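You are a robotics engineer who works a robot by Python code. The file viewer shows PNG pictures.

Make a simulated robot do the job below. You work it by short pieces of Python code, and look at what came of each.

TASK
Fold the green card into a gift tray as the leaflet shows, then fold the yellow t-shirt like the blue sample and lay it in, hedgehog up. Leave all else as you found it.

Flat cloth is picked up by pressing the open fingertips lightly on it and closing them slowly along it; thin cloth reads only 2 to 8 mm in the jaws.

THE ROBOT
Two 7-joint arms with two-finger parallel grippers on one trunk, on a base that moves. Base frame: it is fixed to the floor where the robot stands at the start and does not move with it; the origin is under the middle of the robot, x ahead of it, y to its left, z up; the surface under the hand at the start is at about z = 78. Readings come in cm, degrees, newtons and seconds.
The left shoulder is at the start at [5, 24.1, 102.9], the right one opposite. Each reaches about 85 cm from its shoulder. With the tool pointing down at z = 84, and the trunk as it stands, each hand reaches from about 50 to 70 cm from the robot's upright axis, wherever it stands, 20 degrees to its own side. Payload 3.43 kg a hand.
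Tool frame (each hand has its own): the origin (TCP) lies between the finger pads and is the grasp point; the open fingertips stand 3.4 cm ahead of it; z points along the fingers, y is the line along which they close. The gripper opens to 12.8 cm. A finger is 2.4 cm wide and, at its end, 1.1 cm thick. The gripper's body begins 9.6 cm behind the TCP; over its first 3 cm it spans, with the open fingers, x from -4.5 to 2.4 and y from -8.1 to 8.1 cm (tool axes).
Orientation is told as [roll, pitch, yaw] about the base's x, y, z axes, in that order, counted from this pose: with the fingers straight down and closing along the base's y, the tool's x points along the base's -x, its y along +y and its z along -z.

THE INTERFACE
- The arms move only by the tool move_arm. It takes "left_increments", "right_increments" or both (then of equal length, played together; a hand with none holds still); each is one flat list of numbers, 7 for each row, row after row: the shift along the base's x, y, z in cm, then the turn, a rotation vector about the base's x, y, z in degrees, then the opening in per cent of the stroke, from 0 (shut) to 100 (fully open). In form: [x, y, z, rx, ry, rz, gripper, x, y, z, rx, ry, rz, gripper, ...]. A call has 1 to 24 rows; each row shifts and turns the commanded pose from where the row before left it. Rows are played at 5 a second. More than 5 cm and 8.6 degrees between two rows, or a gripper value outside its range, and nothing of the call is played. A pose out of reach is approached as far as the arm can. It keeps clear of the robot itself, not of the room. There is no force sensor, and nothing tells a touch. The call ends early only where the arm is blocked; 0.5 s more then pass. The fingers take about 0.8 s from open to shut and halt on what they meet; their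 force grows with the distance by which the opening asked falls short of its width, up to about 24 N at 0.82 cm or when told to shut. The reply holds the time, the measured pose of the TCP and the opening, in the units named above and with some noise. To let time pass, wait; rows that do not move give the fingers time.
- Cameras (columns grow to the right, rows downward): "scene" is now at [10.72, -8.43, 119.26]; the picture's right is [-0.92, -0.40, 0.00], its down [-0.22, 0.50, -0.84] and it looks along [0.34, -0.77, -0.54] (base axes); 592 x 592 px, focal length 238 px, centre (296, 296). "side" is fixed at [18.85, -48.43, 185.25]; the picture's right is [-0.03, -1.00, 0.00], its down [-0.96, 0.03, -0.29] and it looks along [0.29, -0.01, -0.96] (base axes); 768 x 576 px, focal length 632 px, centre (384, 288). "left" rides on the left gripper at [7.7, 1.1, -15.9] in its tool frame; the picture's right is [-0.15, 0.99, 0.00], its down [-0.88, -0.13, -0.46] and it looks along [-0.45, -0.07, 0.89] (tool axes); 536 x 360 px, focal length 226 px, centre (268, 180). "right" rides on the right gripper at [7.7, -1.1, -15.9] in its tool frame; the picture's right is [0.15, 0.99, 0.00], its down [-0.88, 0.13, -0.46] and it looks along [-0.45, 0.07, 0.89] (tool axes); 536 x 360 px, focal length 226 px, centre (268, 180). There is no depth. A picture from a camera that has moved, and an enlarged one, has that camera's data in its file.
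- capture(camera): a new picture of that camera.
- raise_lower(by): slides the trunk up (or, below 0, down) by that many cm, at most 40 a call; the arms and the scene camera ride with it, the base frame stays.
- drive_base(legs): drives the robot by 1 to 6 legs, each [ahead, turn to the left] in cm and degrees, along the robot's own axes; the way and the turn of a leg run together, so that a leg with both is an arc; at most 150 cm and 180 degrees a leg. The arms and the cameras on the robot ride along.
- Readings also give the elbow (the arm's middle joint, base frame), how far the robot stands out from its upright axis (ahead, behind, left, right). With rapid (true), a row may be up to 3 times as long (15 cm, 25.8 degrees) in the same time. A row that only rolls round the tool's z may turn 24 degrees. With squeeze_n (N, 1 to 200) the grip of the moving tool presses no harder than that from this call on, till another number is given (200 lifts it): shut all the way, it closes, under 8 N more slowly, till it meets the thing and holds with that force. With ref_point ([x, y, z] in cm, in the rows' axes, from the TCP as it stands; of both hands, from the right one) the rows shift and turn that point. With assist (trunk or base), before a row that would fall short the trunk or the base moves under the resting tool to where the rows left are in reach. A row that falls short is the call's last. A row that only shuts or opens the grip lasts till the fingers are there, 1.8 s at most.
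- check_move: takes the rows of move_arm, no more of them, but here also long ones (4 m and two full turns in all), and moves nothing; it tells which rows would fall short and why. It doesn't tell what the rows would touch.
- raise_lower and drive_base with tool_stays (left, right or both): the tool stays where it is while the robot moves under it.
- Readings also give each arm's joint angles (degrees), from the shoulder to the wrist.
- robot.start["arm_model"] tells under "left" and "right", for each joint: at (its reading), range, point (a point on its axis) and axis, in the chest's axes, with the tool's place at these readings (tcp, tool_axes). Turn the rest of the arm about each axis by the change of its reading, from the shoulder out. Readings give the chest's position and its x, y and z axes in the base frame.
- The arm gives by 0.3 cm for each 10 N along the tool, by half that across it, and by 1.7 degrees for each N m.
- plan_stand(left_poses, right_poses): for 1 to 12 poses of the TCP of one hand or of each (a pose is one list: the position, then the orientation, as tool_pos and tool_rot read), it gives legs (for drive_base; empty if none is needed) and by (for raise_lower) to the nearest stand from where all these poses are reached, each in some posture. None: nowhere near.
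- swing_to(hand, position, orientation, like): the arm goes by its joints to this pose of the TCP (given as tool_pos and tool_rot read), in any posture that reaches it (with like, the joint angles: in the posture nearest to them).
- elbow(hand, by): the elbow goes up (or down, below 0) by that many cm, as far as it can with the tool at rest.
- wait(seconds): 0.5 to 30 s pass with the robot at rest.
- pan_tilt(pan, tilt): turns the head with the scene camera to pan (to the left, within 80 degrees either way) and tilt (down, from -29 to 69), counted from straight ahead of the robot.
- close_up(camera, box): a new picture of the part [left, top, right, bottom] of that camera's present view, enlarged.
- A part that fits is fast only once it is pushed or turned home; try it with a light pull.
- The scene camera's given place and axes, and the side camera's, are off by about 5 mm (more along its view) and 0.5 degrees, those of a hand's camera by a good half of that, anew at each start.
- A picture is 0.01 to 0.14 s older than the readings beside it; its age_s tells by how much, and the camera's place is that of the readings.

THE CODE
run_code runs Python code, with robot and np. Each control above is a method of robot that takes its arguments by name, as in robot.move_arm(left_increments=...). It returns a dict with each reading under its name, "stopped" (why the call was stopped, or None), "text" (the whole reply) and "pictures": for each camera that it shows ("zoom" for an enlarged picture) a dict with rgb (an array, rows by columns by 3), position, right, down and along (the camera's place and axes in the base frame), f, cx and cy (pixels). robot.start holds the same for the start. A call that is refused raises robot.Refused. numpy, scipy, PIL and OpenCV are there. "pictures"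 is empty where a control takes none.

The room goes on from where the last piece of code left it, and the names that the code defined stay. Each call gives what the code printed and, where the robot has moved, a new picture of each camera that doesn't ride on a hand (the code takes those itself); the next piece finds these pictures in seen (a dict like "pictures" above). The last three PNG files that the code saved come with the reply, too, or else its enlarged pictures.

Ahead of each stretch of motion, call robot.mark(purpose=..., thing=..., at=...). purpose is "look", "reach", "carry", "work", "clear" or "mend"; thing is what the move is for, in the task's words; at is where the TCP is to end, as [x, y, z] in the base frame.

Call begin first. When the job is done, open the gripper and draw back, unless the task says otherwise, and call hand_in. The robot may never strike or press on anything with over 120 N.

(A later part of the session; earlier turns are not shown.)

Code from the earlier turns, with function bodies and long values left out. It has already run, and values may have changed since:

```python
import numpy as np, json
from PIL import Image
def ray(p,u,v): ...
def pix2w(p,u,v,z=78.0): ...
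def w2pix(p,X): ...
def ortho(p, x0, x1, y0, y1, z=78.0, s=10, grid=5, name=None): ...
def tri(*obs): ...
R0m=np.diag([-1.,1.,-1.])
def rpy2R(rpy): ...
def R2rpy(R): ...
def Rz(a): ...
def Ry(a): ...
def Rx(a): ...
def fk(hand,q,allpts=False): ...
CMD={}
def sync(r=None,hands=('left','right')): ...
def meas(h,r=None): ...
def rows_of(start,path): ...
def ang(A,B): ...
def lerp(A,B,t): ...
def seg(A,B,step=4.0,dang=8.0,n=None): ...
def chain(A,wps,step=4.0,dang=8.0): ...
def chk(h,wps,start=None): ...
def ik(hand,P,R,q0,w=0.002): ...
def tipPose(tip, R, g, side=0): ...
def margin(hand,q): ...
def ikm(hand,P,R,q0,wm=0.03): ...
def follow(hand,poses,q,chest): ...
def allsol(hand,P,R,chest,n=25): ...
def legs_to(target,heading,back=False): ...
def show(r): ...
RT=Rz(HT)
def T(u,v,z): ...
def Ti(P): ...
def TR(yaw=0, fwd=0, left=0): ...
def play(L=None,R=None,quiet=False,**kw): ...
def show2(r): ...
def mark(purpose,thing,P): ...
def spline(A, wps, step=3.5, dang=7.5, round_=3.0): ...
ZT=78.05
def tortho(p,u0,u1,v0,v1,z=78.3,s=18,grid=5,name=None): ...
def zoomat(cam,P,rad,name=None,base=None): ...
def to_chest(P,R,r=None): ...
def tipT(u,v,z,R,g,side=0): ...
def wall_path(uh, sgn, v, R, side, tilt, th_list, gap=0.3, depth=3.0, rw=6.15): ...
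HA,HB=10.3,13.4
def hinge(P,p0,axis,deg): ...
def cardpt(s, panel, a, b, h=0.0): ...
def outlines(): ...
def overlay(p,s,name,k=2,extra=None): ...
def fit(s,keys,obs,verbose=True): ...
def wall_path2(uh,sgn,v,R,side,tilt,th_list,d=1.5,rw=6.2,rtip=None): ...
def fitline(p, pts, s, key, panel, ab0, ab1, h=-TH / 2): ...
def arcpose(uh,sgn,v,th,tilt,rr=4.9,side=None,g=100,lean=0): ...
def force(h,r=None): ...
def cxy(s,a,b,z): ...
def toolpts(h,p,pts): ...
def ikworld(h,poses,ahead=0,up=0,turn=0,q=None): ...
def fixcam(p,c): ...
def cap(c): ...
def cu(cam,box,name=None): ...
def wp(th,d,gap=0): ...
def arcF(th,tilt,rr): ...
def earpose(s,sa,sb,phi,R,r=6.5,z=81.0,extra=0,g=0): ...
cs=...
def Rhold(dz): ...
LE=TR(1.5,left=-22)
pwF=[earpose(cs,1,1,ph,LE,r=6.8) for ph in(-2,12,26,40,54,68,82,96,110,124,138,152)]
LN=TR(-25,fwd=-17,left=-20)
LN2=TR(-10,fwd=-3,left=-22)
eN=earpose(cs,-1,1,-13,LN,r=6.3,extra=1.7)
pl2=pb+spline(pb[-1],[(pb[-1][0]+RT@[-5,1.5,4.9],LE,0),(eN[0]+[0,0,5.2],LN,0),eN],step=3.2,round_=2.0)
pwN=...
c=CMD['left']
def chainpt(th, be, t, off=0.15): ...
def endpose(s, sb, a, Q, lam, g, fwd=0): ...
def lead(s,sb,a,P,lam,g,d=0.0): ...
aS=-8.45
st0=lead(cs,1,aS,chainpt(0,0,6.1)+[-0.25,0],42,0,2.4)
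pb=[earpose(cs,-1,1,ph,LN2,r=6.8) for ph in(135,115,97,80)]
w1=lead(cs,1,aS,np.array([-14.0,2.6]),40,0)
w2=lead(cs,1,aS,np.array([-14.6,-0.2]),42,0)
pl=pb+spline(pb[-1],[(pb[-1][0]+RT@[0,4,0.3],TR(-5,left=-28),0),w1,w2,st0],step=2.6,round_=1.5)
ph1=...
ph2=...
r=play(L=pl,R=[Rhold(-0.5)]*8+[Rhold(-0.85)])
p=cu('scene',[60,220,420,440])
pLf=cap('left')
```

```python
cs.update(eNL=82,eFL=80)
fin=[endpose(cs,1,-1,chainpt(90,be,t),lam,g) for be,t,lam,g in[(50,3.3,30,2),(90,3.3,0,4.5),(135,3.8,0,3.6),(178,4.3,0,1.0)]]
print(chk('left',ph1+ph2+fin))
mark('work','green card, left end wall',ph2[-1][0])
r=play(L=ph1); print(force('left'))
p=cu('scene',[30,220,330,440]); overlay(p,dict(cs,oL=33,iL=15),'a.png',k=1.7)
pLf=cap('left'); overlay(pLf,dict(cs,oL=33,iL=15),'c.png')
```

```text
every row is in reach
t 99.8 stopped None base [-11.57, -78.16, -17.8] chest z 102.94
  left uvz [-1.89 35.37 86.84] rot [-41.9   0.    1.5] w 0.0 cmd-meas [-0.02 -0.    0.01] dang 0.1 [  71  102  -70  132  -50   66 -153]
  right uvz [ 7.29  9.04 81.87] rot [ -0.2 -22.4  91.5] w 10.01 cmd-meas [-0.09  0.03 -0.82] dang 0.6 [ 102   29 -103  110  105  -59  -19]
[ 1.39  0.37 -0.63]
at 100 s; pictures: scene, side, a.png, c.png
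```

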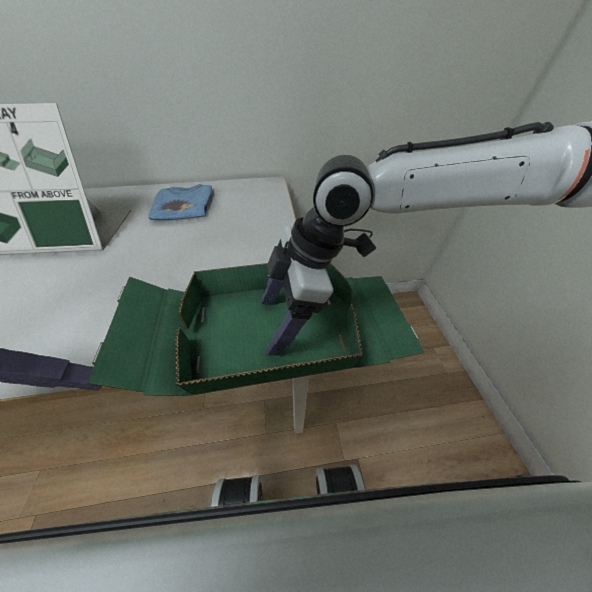

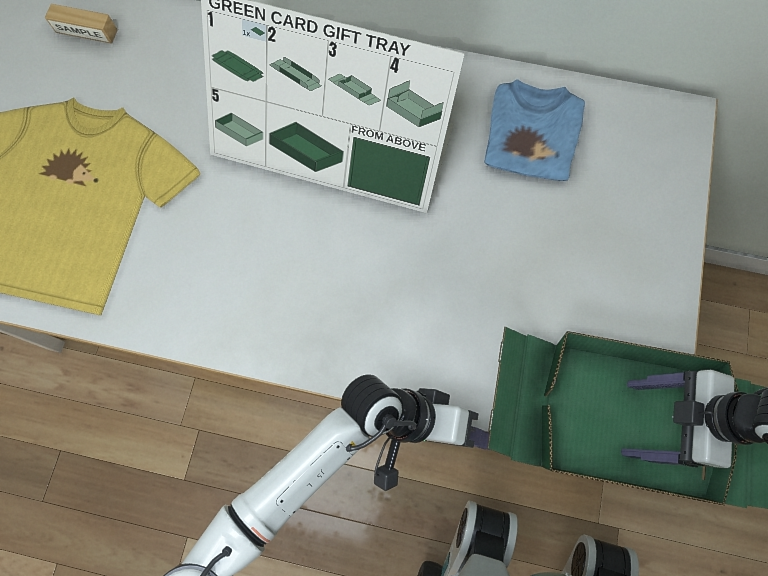

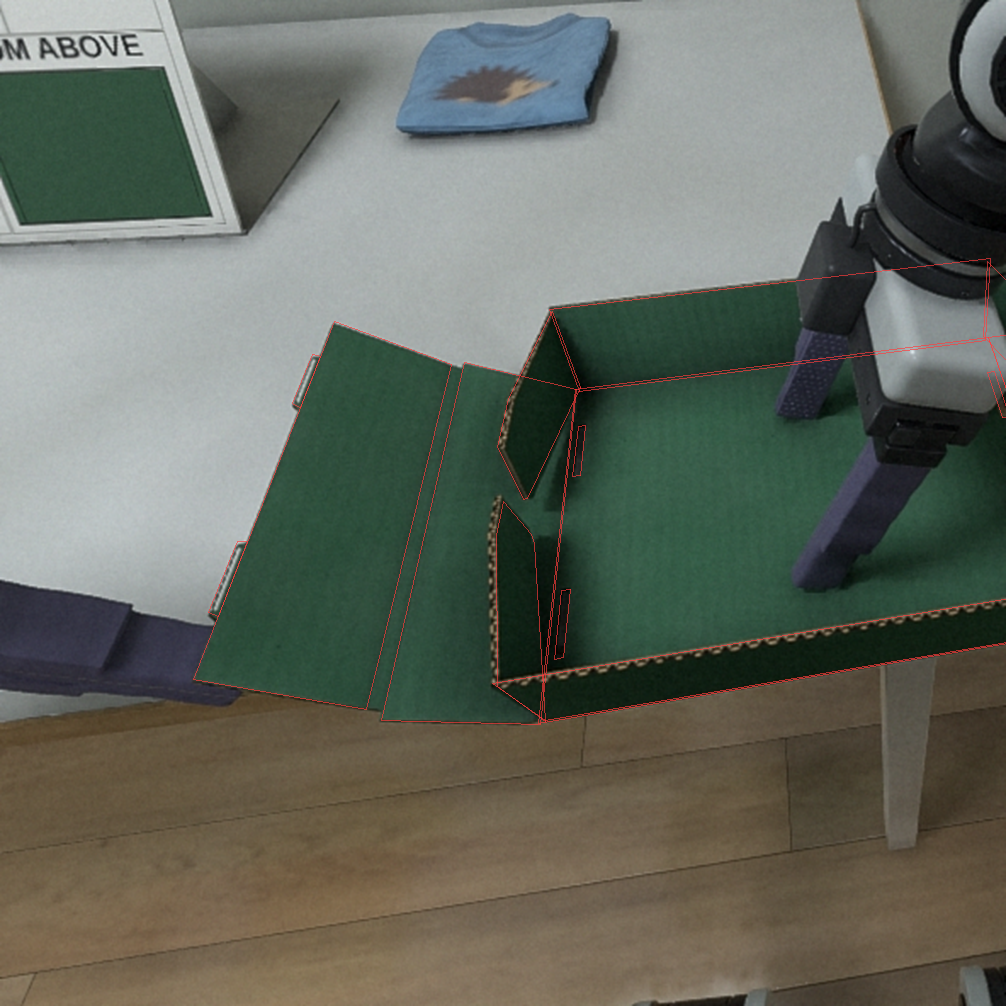

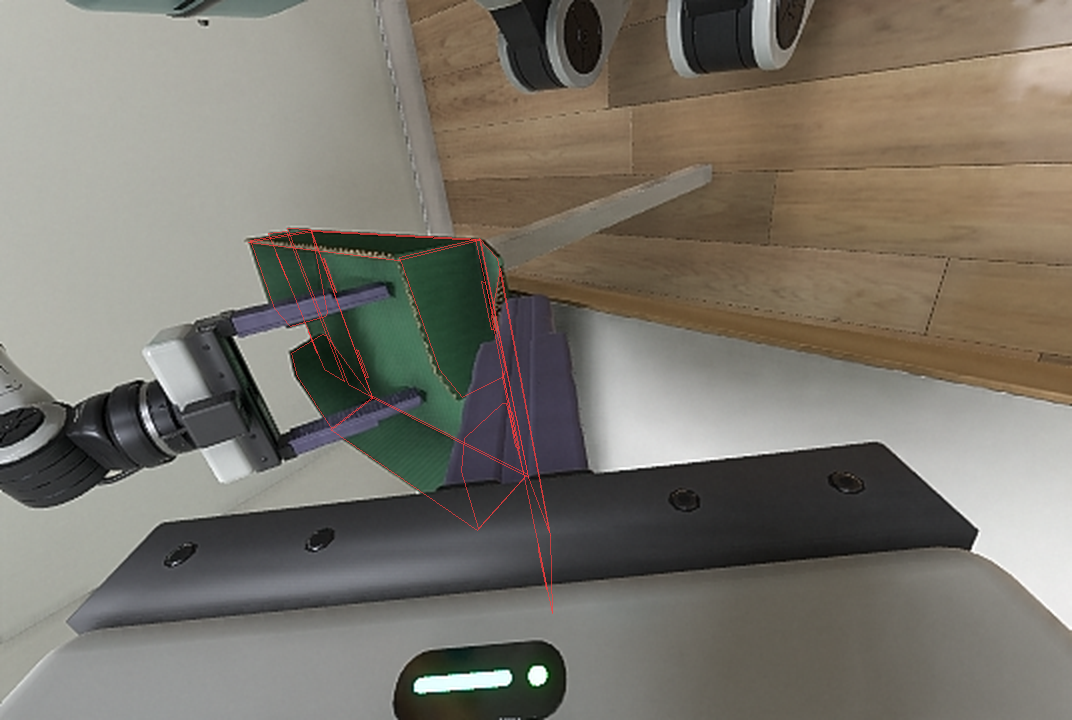

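```python
r=play(L=ph2); print(force('left'))
p=cu('scene',[100,220,320,420]); overlay(p,dict(cs,oL=89,iL=20,eNL=90,eFL=90),'a.png',k=1.7)
pLf=cap('left'); overlay(pLf,dict(cs,oL=89,iL=20,eNL=90,eFL=90),'c.png')
p2=cu('side',[490,310,650,490],'b.png')
```

```text
t 101.6 stopped None base [-11.57, -78.16, -17.8] chest z 102.94
  left uvz [ 5.85 25.4  91.43] rot [-35.9   0.2   1.3] w 0.0 cmd-meas [-0.04 -0.01 -0.03] dang 0.3 [  79   68  -61  123  -66   76 -120]
  right uvz [ 7.3   9.05 81.87] rot [ -0.2 -22.4  91.5] w 10.01 cmd-meas [-0.1   0.03 -0.82] dang 0.6 [ 102   29 -103  110  105  -59  -19]
[2.68 0.03 1.41]
at 102 s; pictures: scene, side, a.png, c.png, b.png
```

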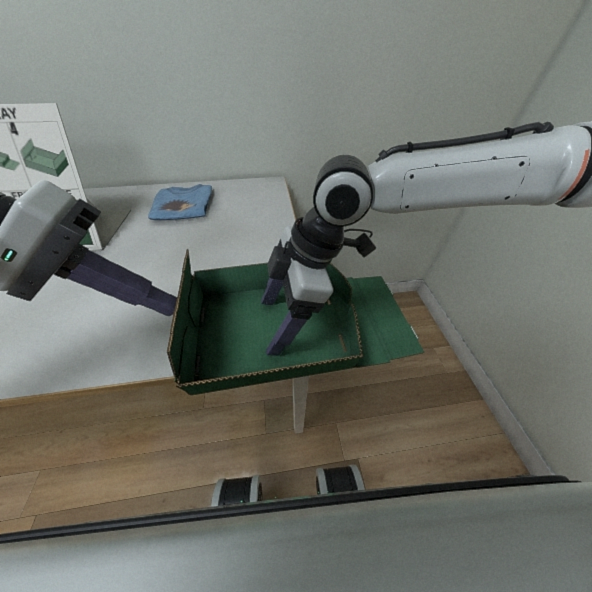

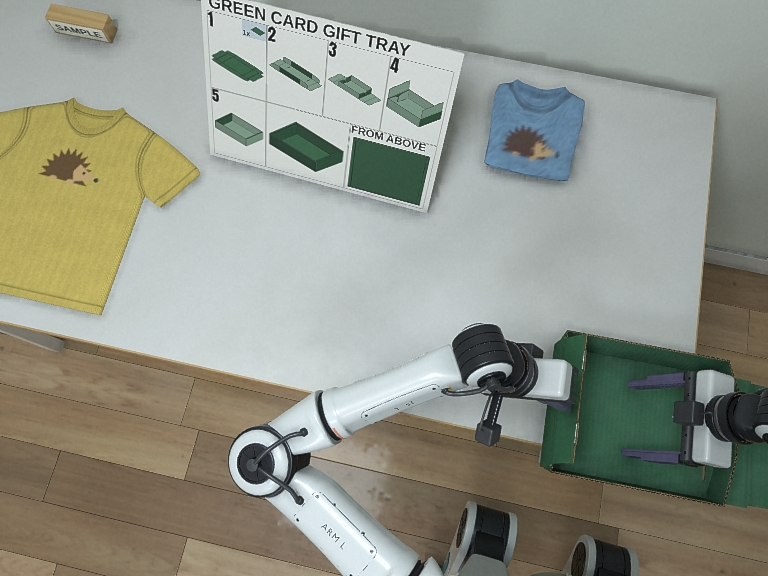

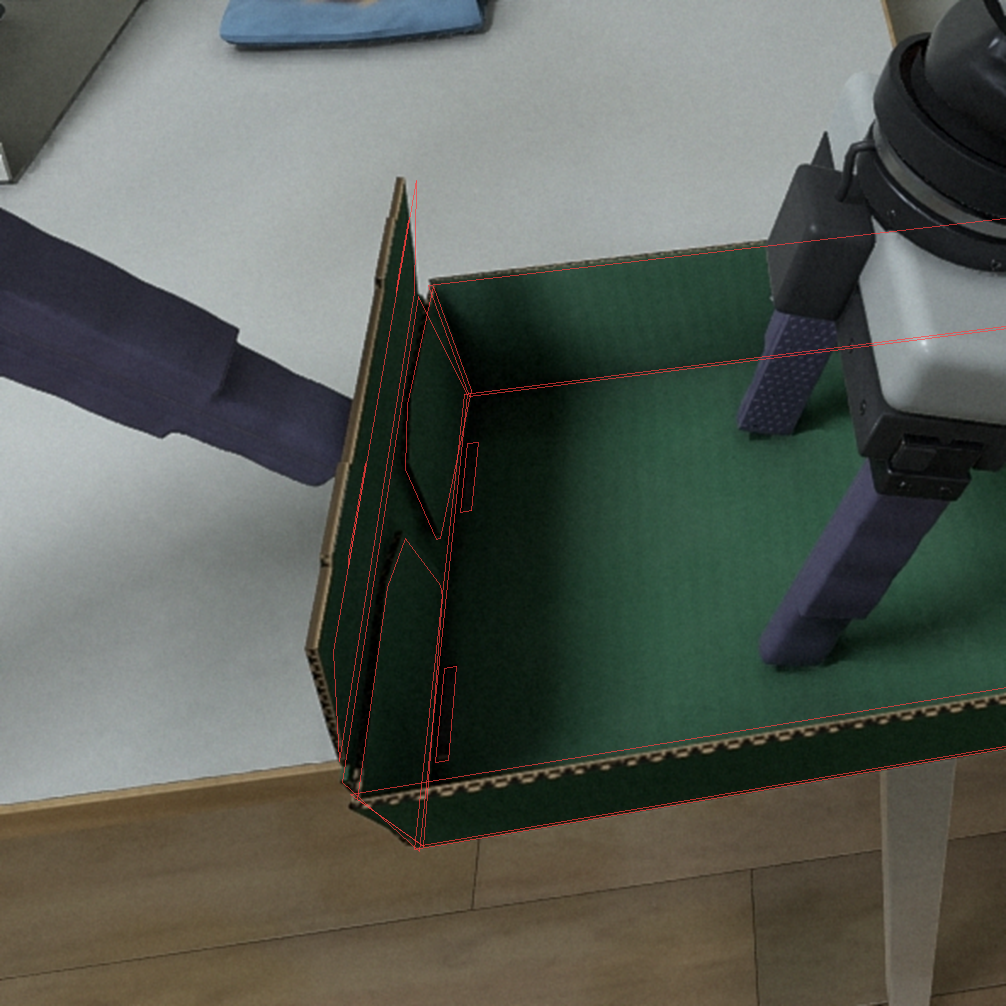

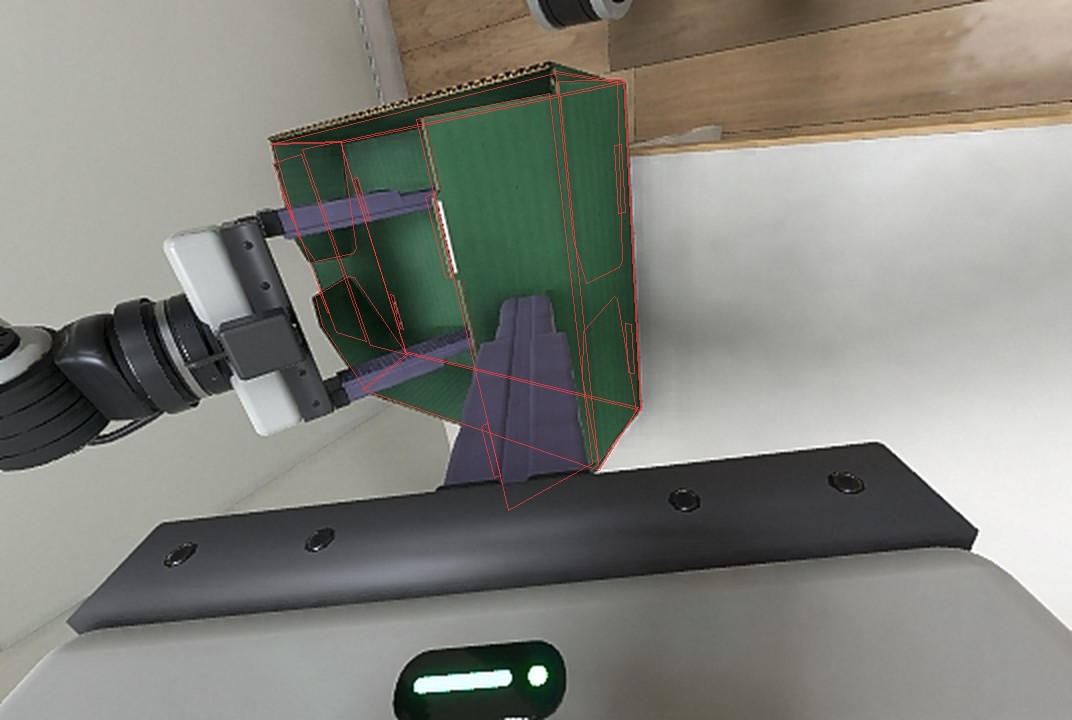

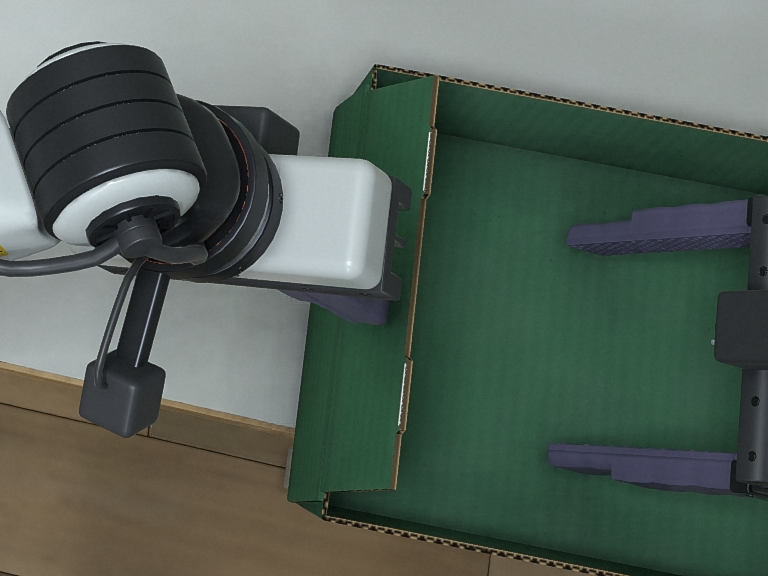

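```python
def phase3(s,sb,a=-1.0):
    out=[lead(s,sb,a,chainpt(90,be,4.3),lam,g) for be,lam,g in[(30,32,0.5),(41,27,1.4),(52,21,2.4),(63,14,3.4),(74,7,4.2),(85,1,4.6)]]
    out+=[endpose(s,sb,a,chainpt(90,be,3.25),0,g) for be,g in[(96,4.6),(107,4.5)]]
    return out
ph3=phase3(cs,1)
r=play(L=ph3); print(force('left'))
cs.update(oL=90,iL=100,eNL=90,eFL=90,wN=83)
p=cu('scene',[100,220,320,420]); overlay(p,cs,'a.png',k=1.7)
pLf=cap('left'); overlay(pLf,cs,'c.png')
```

```text
t 103.4 stopped None base [-11.57, -78.16, -17.8] chest z 102.77
  left uvz [ 5.97 22.21 87.87] rot [-0.1 -0.2  1.6] w 4.61 cmd-meas [-0.08  0.08 -0.26] dang 0.2 [ 94  38 -78 117 -80 102 -95]
  right uvz [ 7.29  9.04 81.87] rot [ -0.2 -22.4  91.5] w 10.01 cmd-meas [-0.09  0.03 -0.82] dang 0.6 [ 103   29 -103  110  106  -59  -19]
[ 5.49 -5.58  8.69]
at 103 s; pictures: scene, side, a.png, c.png
```

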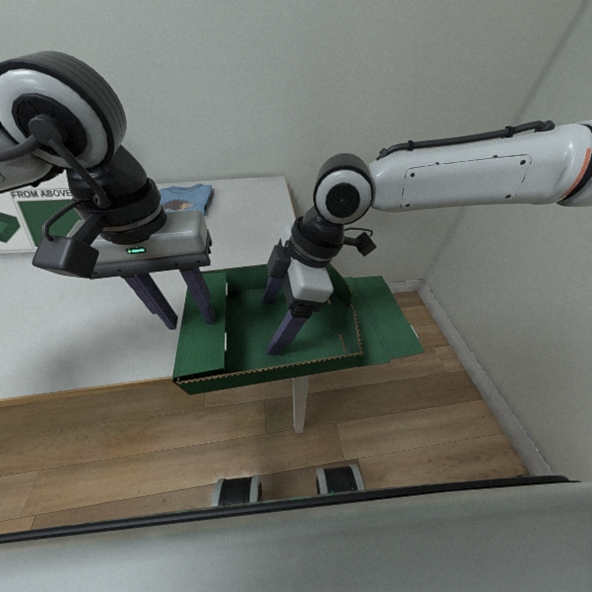

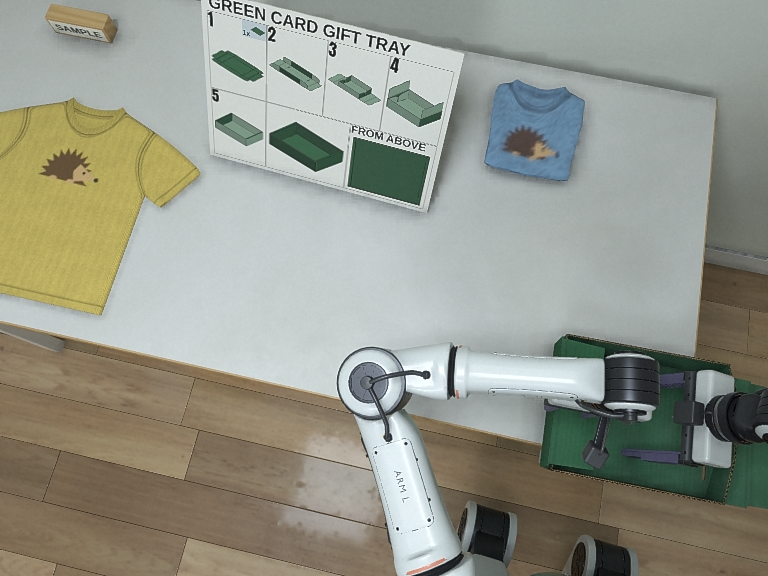

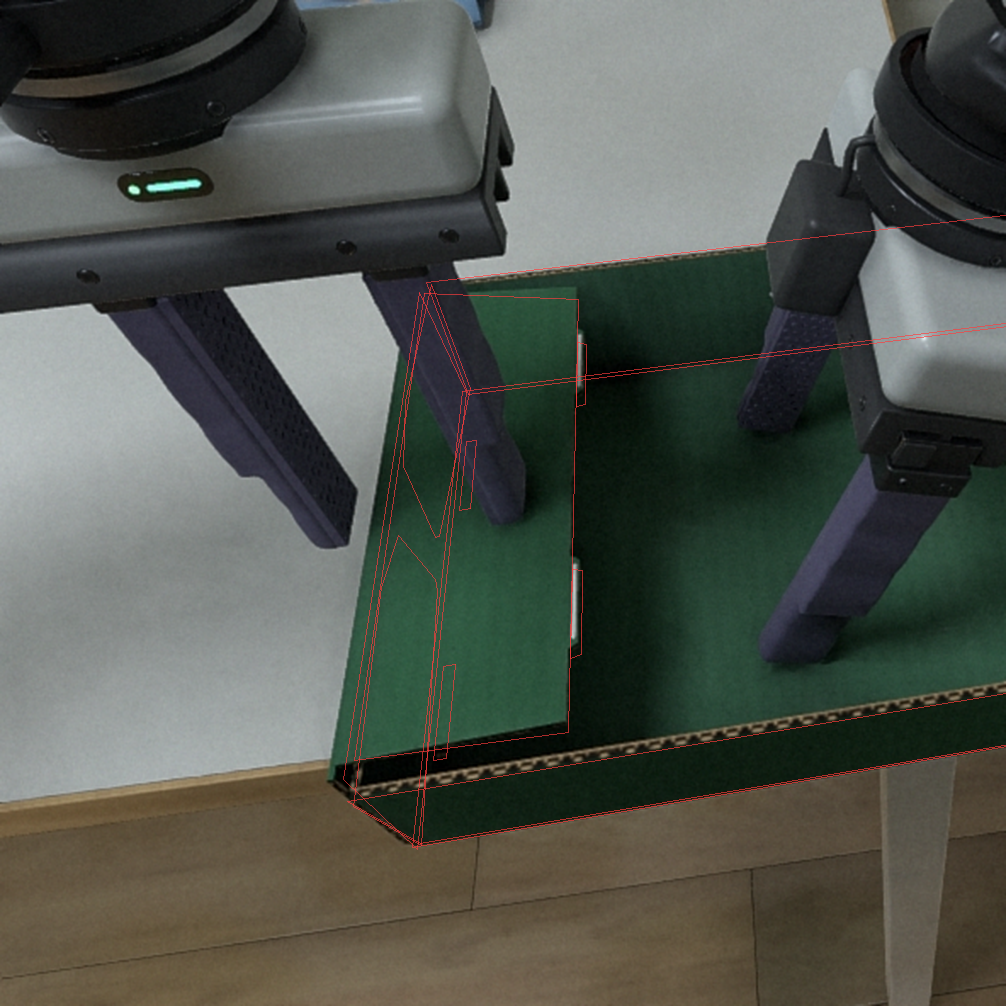

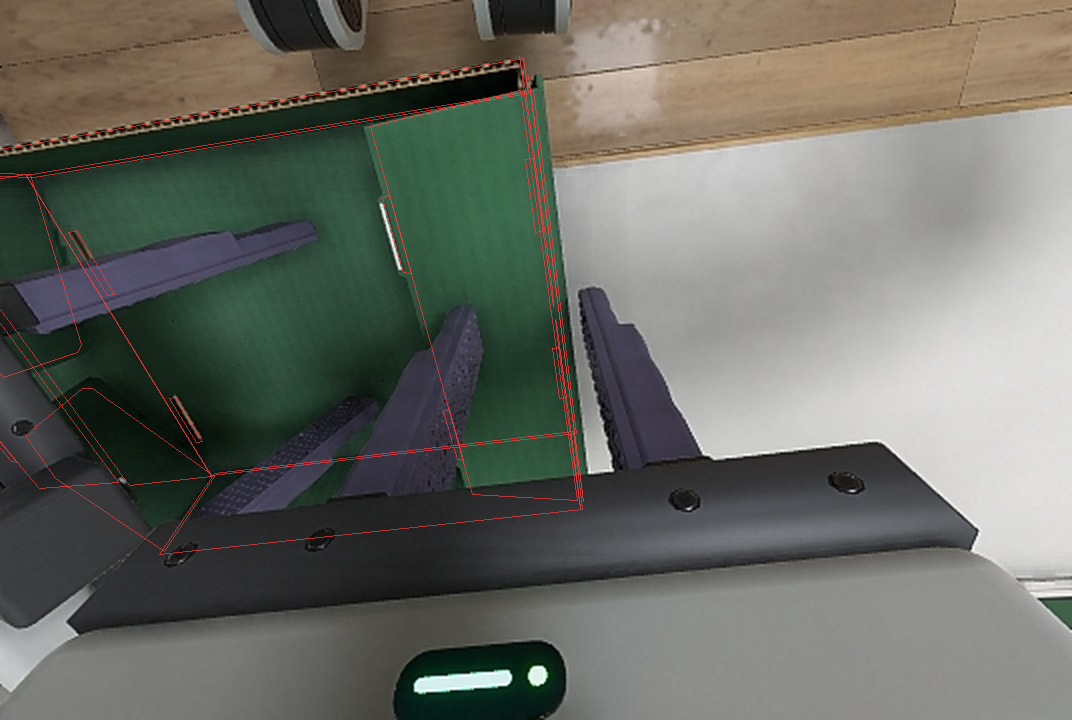

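```python
def straddle(s,sb,a,be,t,dl,so=-0.2):
    Q=chainpt(90,be,t); g=max(0,Q[0]-so-dl); c=(Q[0]+so)/2
    return endpose(s,sb,a,np.array([c+g/2,Q[1]]),0,g)
ph4=[straddle(cs,1,-1,*x) for x in[(117,3.35,-0.25,-0.3),(128,3.5,0.1),(138,3.7,0.25),(147,3.85,0.35),(155,4.0,0.4)]]
print([(Ti(x[0]),round(x[2]*0.128,2)) for x in ph4])
r=play(L=ph4+[ph4[-1]]); print(force('left'))
cs.update(iL=150)
p=cu('scene',[130,240,290,400]); overlay(p,cs,'a.png',k=1.7)
pLf=cap('left'); overlay(pLf,cs,'c.png')
```

```text
[(array([ 5.89, 22.07, 86.98]), np.float64(4.16)), (array([ 5.89, 22.1 , 86.28]), np.float64(3.53)), (array([ 5.89, 22.22, 85.61]), np.float64(3.14)), (array([ 5.88, 22.4 , 85.07]), np.float64(2.7)), (array([ 5.88, 22.59, 84.61]), np.float64(2.26))]
t 104.8 stopped None base [-11.57, -78.17, -17.8] chest z 102.76
  left uvz [ 6.03 22.54 84.98] rot [ 0.3 -0.3  1.6] w 2.47 cmd-meas [-0.15  0.05 -0.37] dang 0.4 [ 91  39 -80 118 -84  99 -95]
  right uvz [ 7.29  9.04 81.87] rot [ -0.2 -22.4  91.5] w 10.01 cmd-meas [-0.09  0.03 -0.82] dang 0.6 [ 103   29 -103  109  106  -59  -19]
[10.06 -3.38 12.39]
at 105 s; pictures: scene, side, a.png, c.png
```

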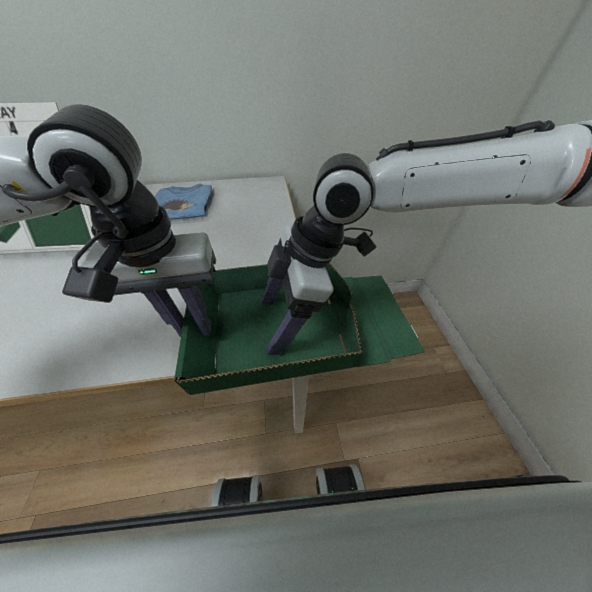

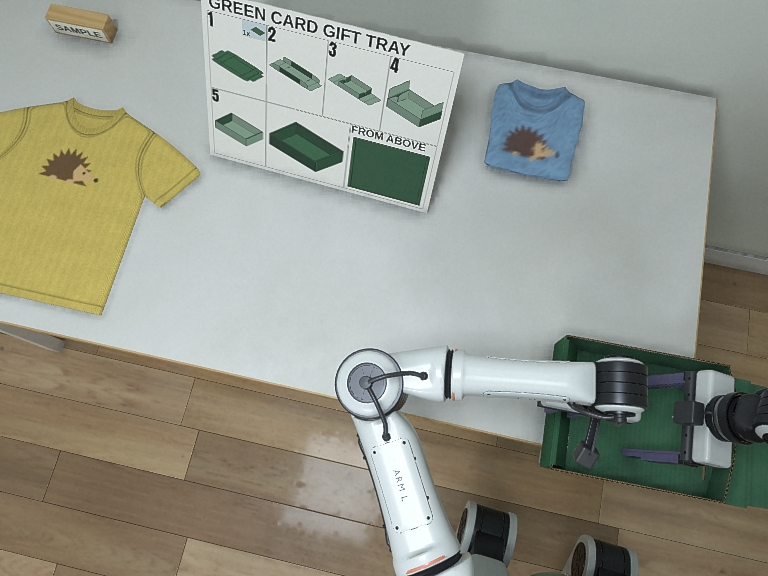

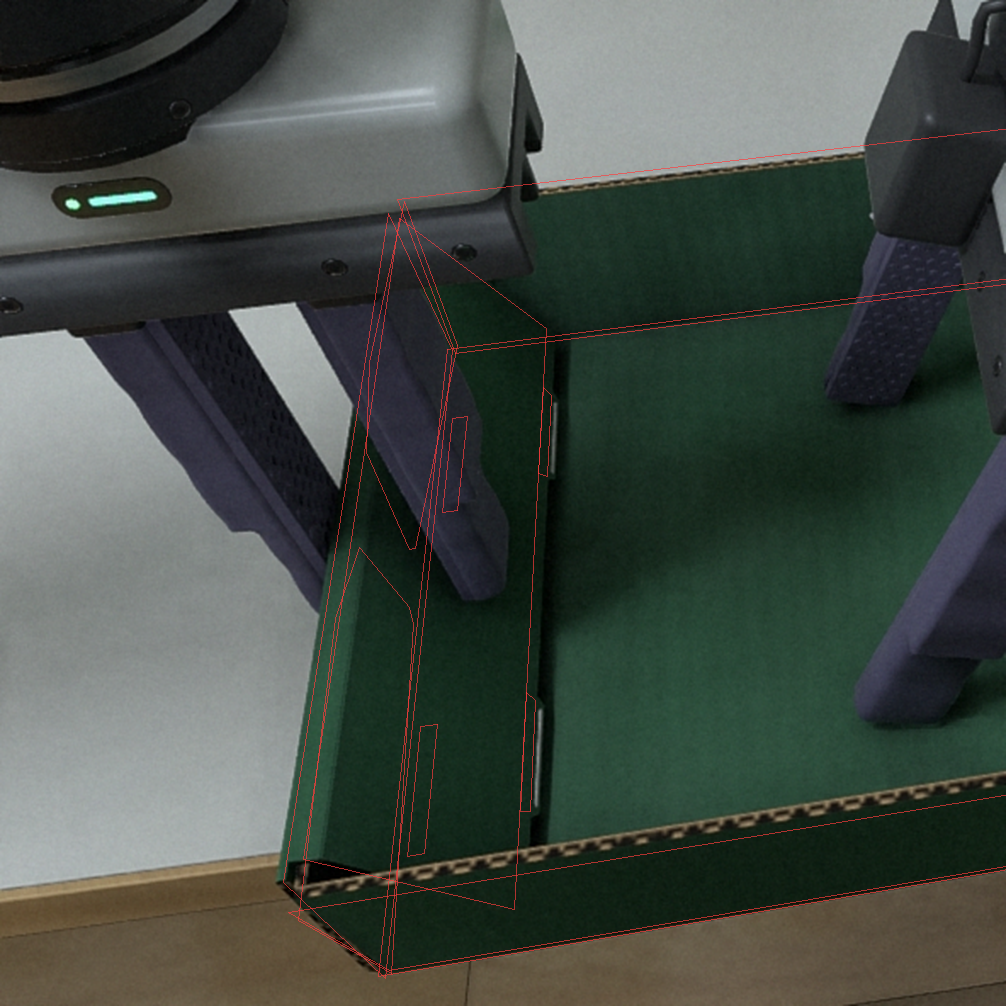

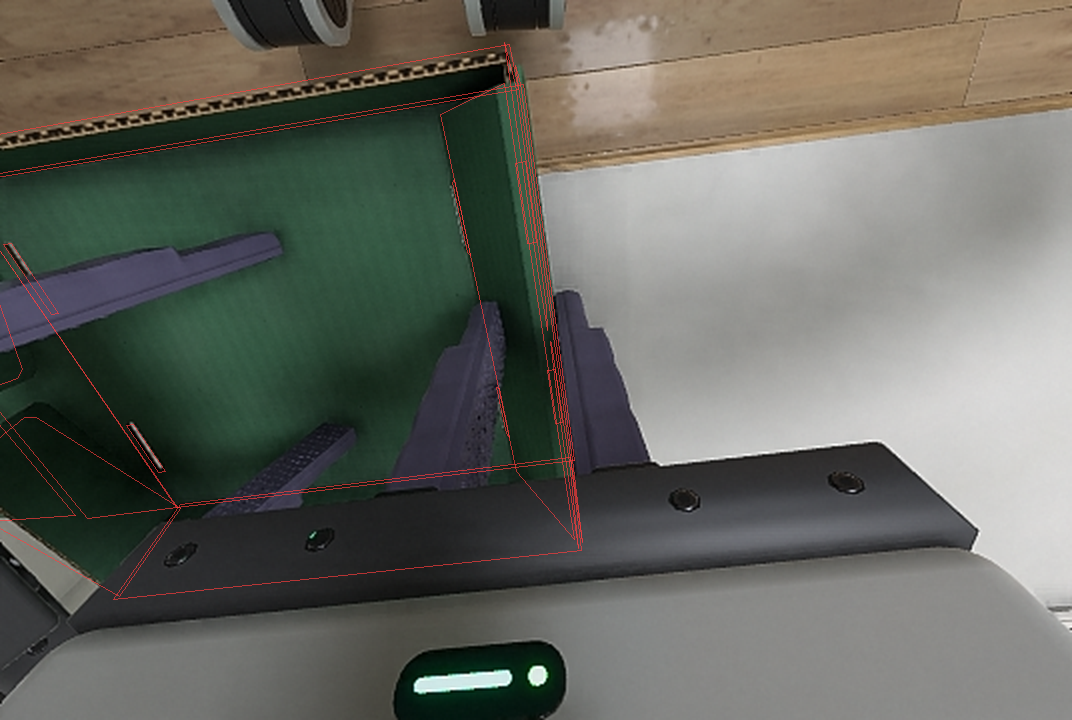

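```python
ph5=[straddle(cs,1,-1,*x) for x in[(163,4.1,0.45),(171,4.2,0.55),(177,4.25,0.8),(180,4.3,1.0)]]
r=play(L=ph5+[ph5[-1]]*2); print(force('left')); print(r['text'])
cs.update(iL=180,wN=87,wF=87)
p=cu('scene',[150,260,280,400]); overlay(p,cs,'a.png',k=1.7)
def bright(p,g=0.55):
    q=dict(p); q['rgb']=(255*(p['rgb']/255.)**g).astype(np.uint8); return q
Image.fromarray(bright(p)['rgb']).resize((1000,1000),Image.LANCZOS).save('a.png')
pLf=cap('left'); overlay(bright(pLf,0.7),cs,'c.png')
pR=cu('right',[170,180,370,260]); Image.fromarray(bright(pR)['rgb']).resize((1072,720),Image.LANCZOS).save('b.png')
```

```text
t 106.1 stopped None base [-11.57, -78.17, -17.8] chest z 102.77
  left uvz [ 5.98 22.91 84.46] rot [-1.2 -0.5  1.5] w 1.94 cmd-meas [-0.12  0.51 -0.73] dang 1.3 [ 90  41 -80 119 -85  98 -96]
  right uvz [ 7.29  9.04 81.86] rot [ -0.2 -22.6  91.5] w 10.01 cmd-meas [-0.09  0.03 -0.81] dang 0.7 [ 102   29 -103  109  106  -59  -19]
[  8.07 -34.74  24.74]
time: 106.1
left_tool_pos: [28.39, -76.42, 84.46]
left_tool_rot: [-1.2, -0.5, -13.0]
left_gripper_width: 1.94
left_joint angles: [90.0, 40.9, -79.7, 119.3, -85.1, 97.7, -96.5]
left_elbow: [29.9, -46.2, 103.1]
right_tool_pos: [26.19, -90.17, 81.86]
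right_tool_rot: [-0.2, -22.6, 77.0]
right_gripper_width: 10.01
right_joint angles: [102.5, 29.3, -102.9, 109.3, 105.5, -58.7, -19.2]
right_elbow: [7.8, -123.7, 108.4]
left joints allow a turn about the tool's z of: [70.0, -270.0]
trunk travel left (down, up): [-20.0, 20.1]
robot x, y, heading: [-11.57, -78.17, -17.8]
stands out: [47.0, 28.0, 49.0, 44.0]
chest position: [-11.69, -78.05, 102.77]
chest axes: [[0.9521, -0.3059, 0.0019], [0.3059, 0.9521, 0.0011], [-0.0021, -0.0005, 1.0]]
head pan, tilt: [-4.9, 50.1]
at 106 s; pictures: scene, side, a.png, c.png, b.png
```

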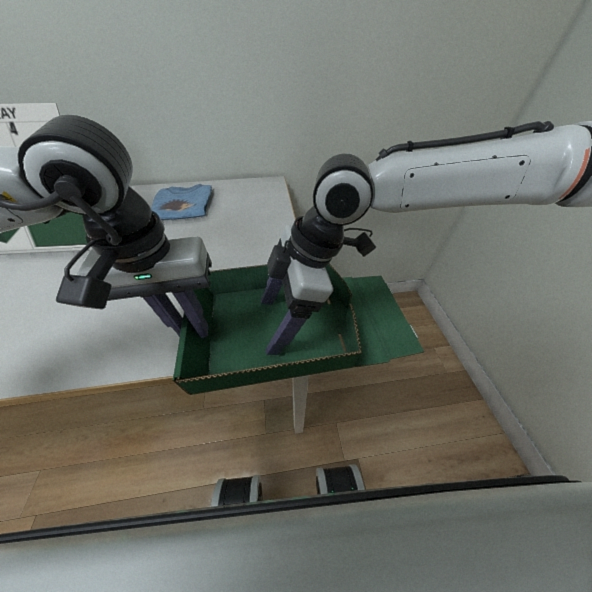

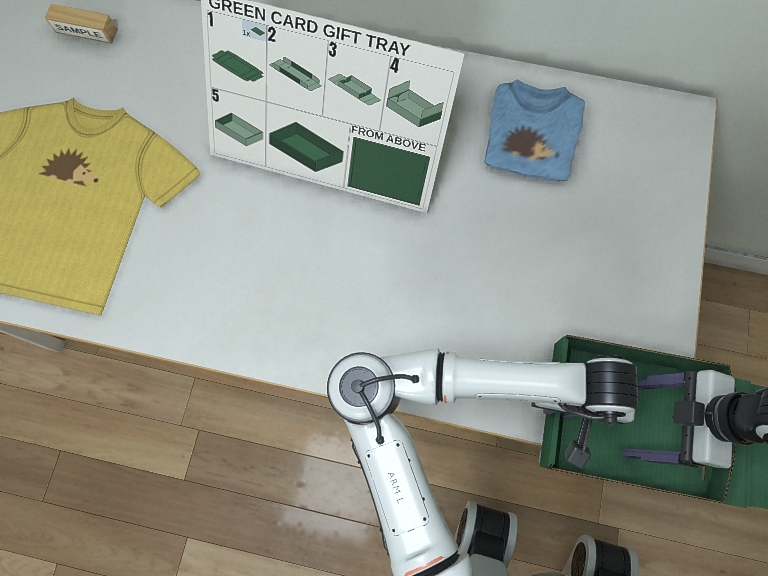

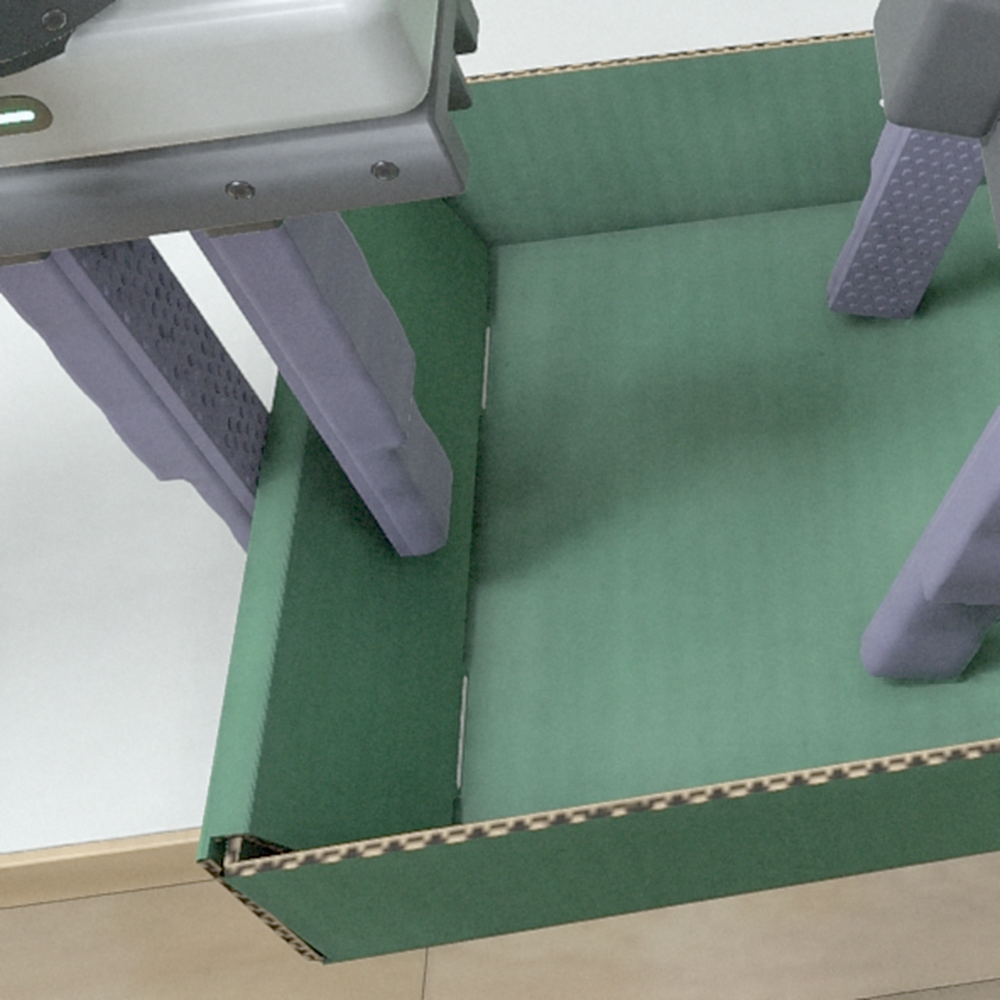

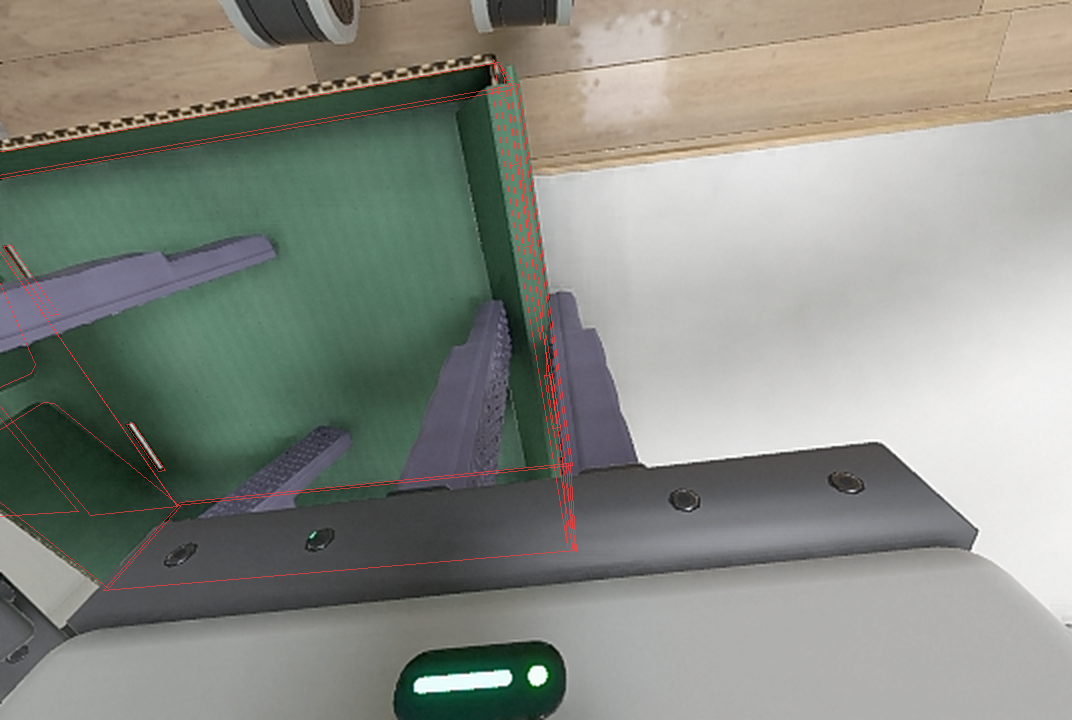

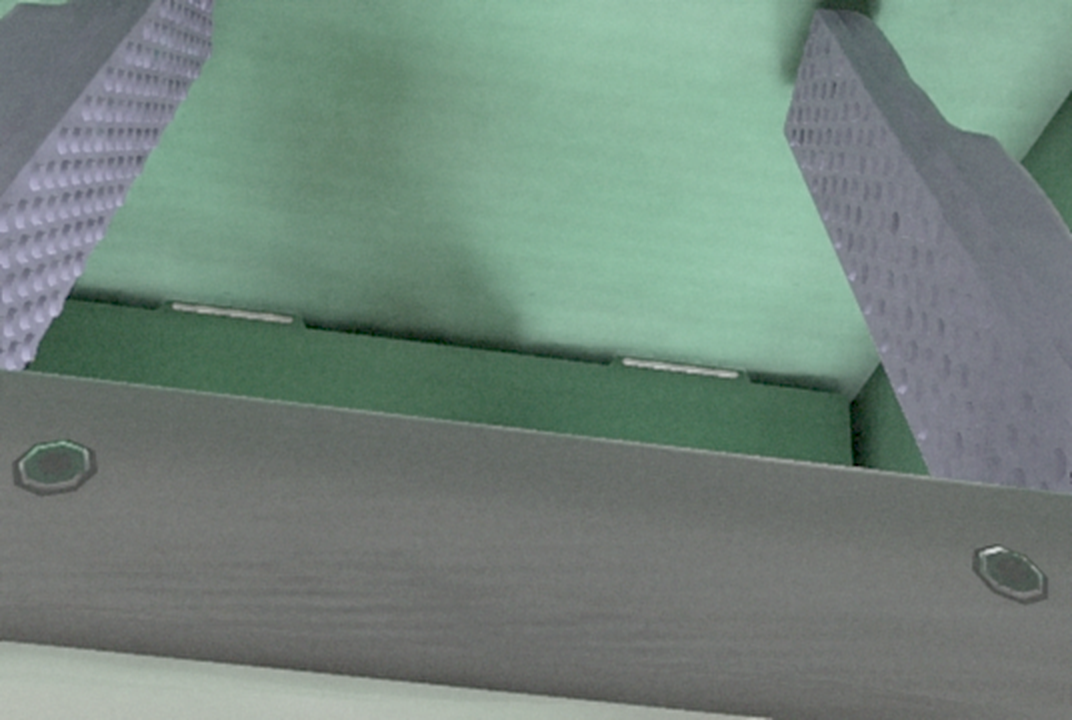

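```python
c=CMD['left']
for dz in (0.6,1.1):
    r=play(L=[(c[0]+RT@[0,-0.15,dz-0.25],c[1],0),(c[0]+RT@[0,-0.15,dz],c[1],0),(c[0]+RT@[0,-0.15,dz],c[1],0)]); print(force('left'),force('right'))
    if r['left_gripper_width']<1.3: break
def look_left():
    p=cu('scene',[150,290,260,400]); Image.fromarray(bright(p)['rgb']).resize((1000,1000),Image.LANCZOS).save('a.png')
    pR=cu('right',[170,180,370,260]); Image.fromarray(bright(pR)['rgb']).resize((1072,720),Image.LANCZOS).save('b.png')
look_left()
```

```text
t 106.8 stopped None base [-11.56, -78.16, -17.8] chest z 102.74
  left uvz [ 5.97 22.93 84.46] rot [-1.2 -0.5  1.5] w 1.94 cmd-meas [-0.11  0.34 -0.13] dang 1.3 [ 90  41 -80 119 -85  98 -96]
  right uvz [ 7.29  9.06 81.86] rot [ -0.2 -22.5  91.5] w 10.01 cmd-meas [-0.09  0.01 -0.81] dang 0.6 [ 103   29 -103  110  106  -59  -19]
[  7.56 -23.04   4.61] [ 6.01  8.8  30.71]
t 107.6 stopped None base [-11.56, -78.16, -17.8] chest z 102.76
  left uvz [ 5.92 23.04 84.61] rot [-0.8 -0.5  1.6] w 1.94 cmd-meas [-0.06  0.23  0.22] dang 0.9 [ 90  41 -80 119 -85  98 -96]
  right uvz [ 7.28  9.21 81.92] rot [ -0.2 -22.7  91.6] w 10.01 cmd-meas [-0.08 -0.13 -0.87] dang 0.8 [ 103   29 -103  110  106  -59  -19]
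[  4.16 -15.44  -7.21] [ 4.95 18.25 34.74]
at 108 s; pictures: scene, side, a.png, b.png
```

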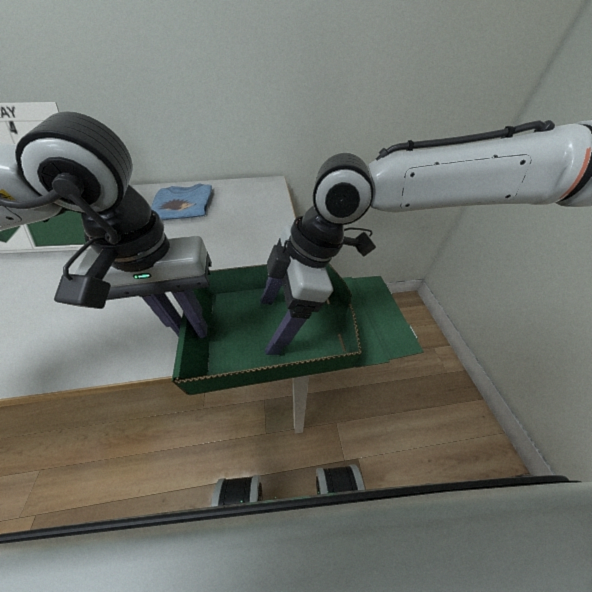

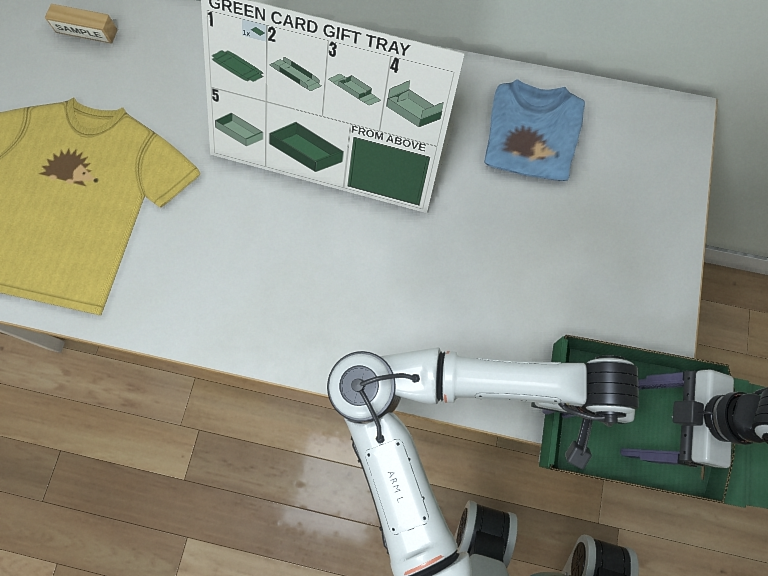

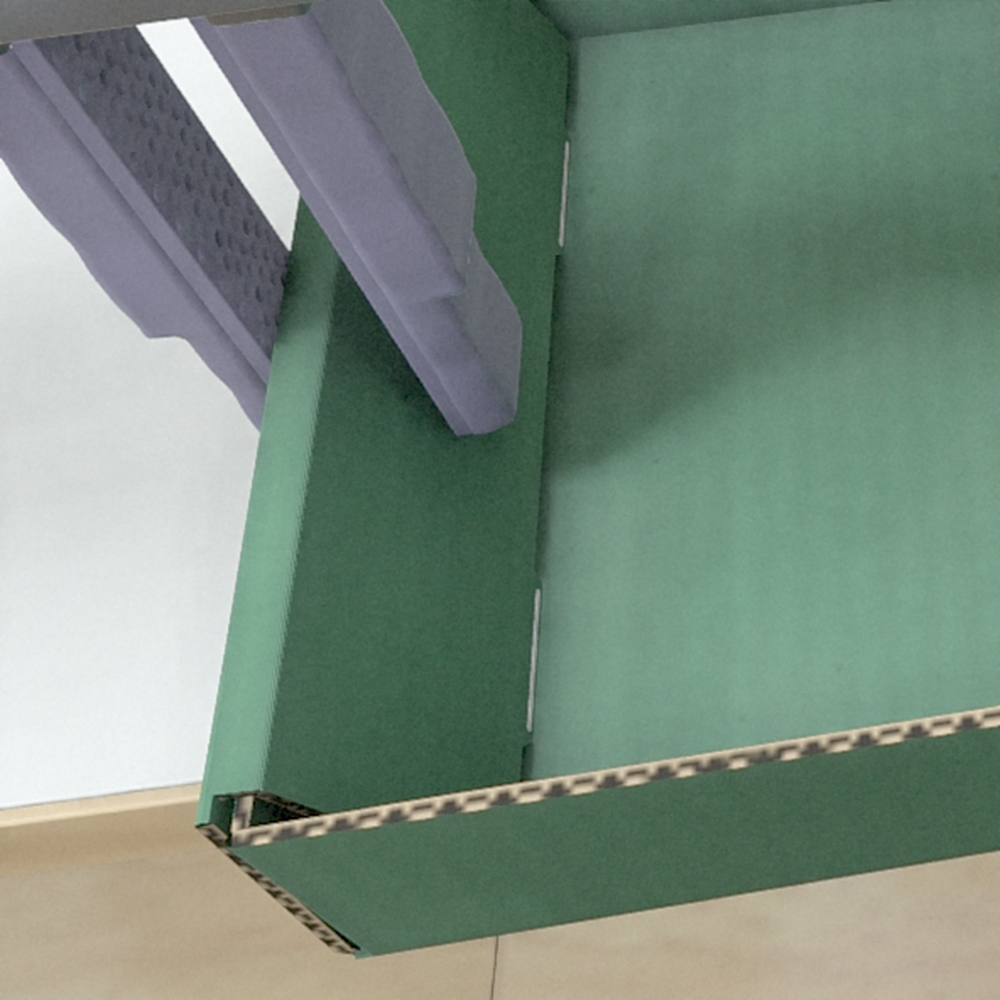

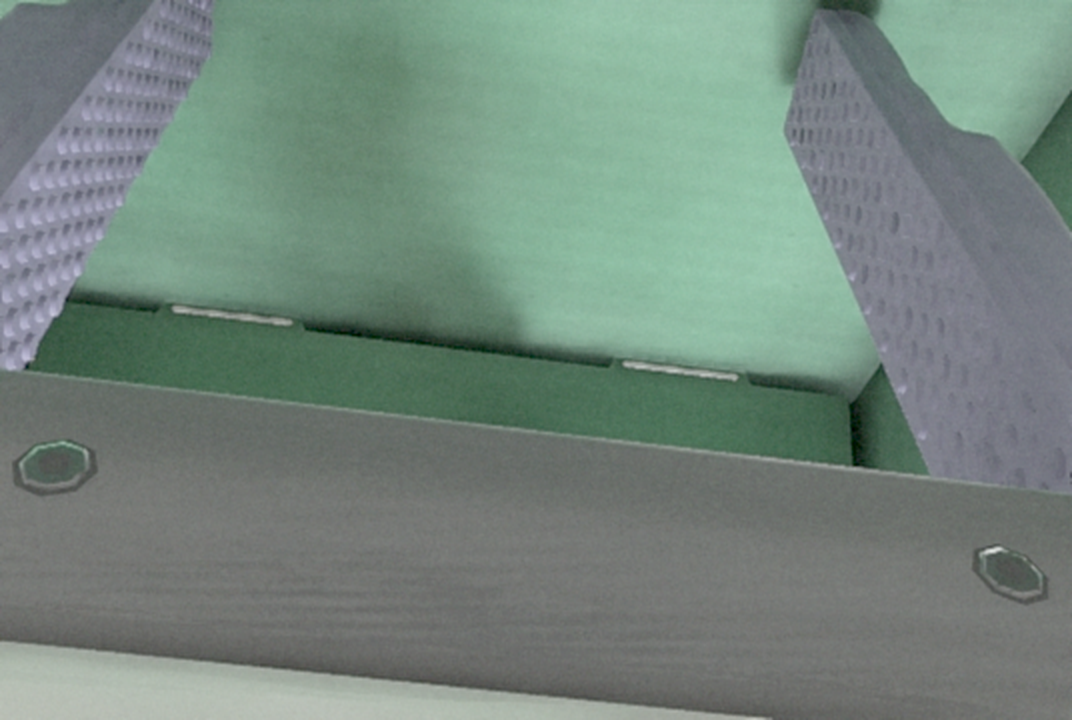

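```python
def big(p,name,g=0.55,k=1.8):
    I=Image.fromarray(bright(p,g)['rgb']); I.resize((int(I.width*k),int(I.height*k)),Image.LANCZOS).save(name)
pA=cu('scene',[168,362,204,398]); big(pA,'a.png',k=1.7)
pB=cu('left',[215,22,287,70]); big(pB,'b.png',k=2)
pC=cu('right',[262,205,334,253]); big(pC,'c.png',k=2)
```

```text
at 108 s; pictures: a.png, b.png, c.png
```

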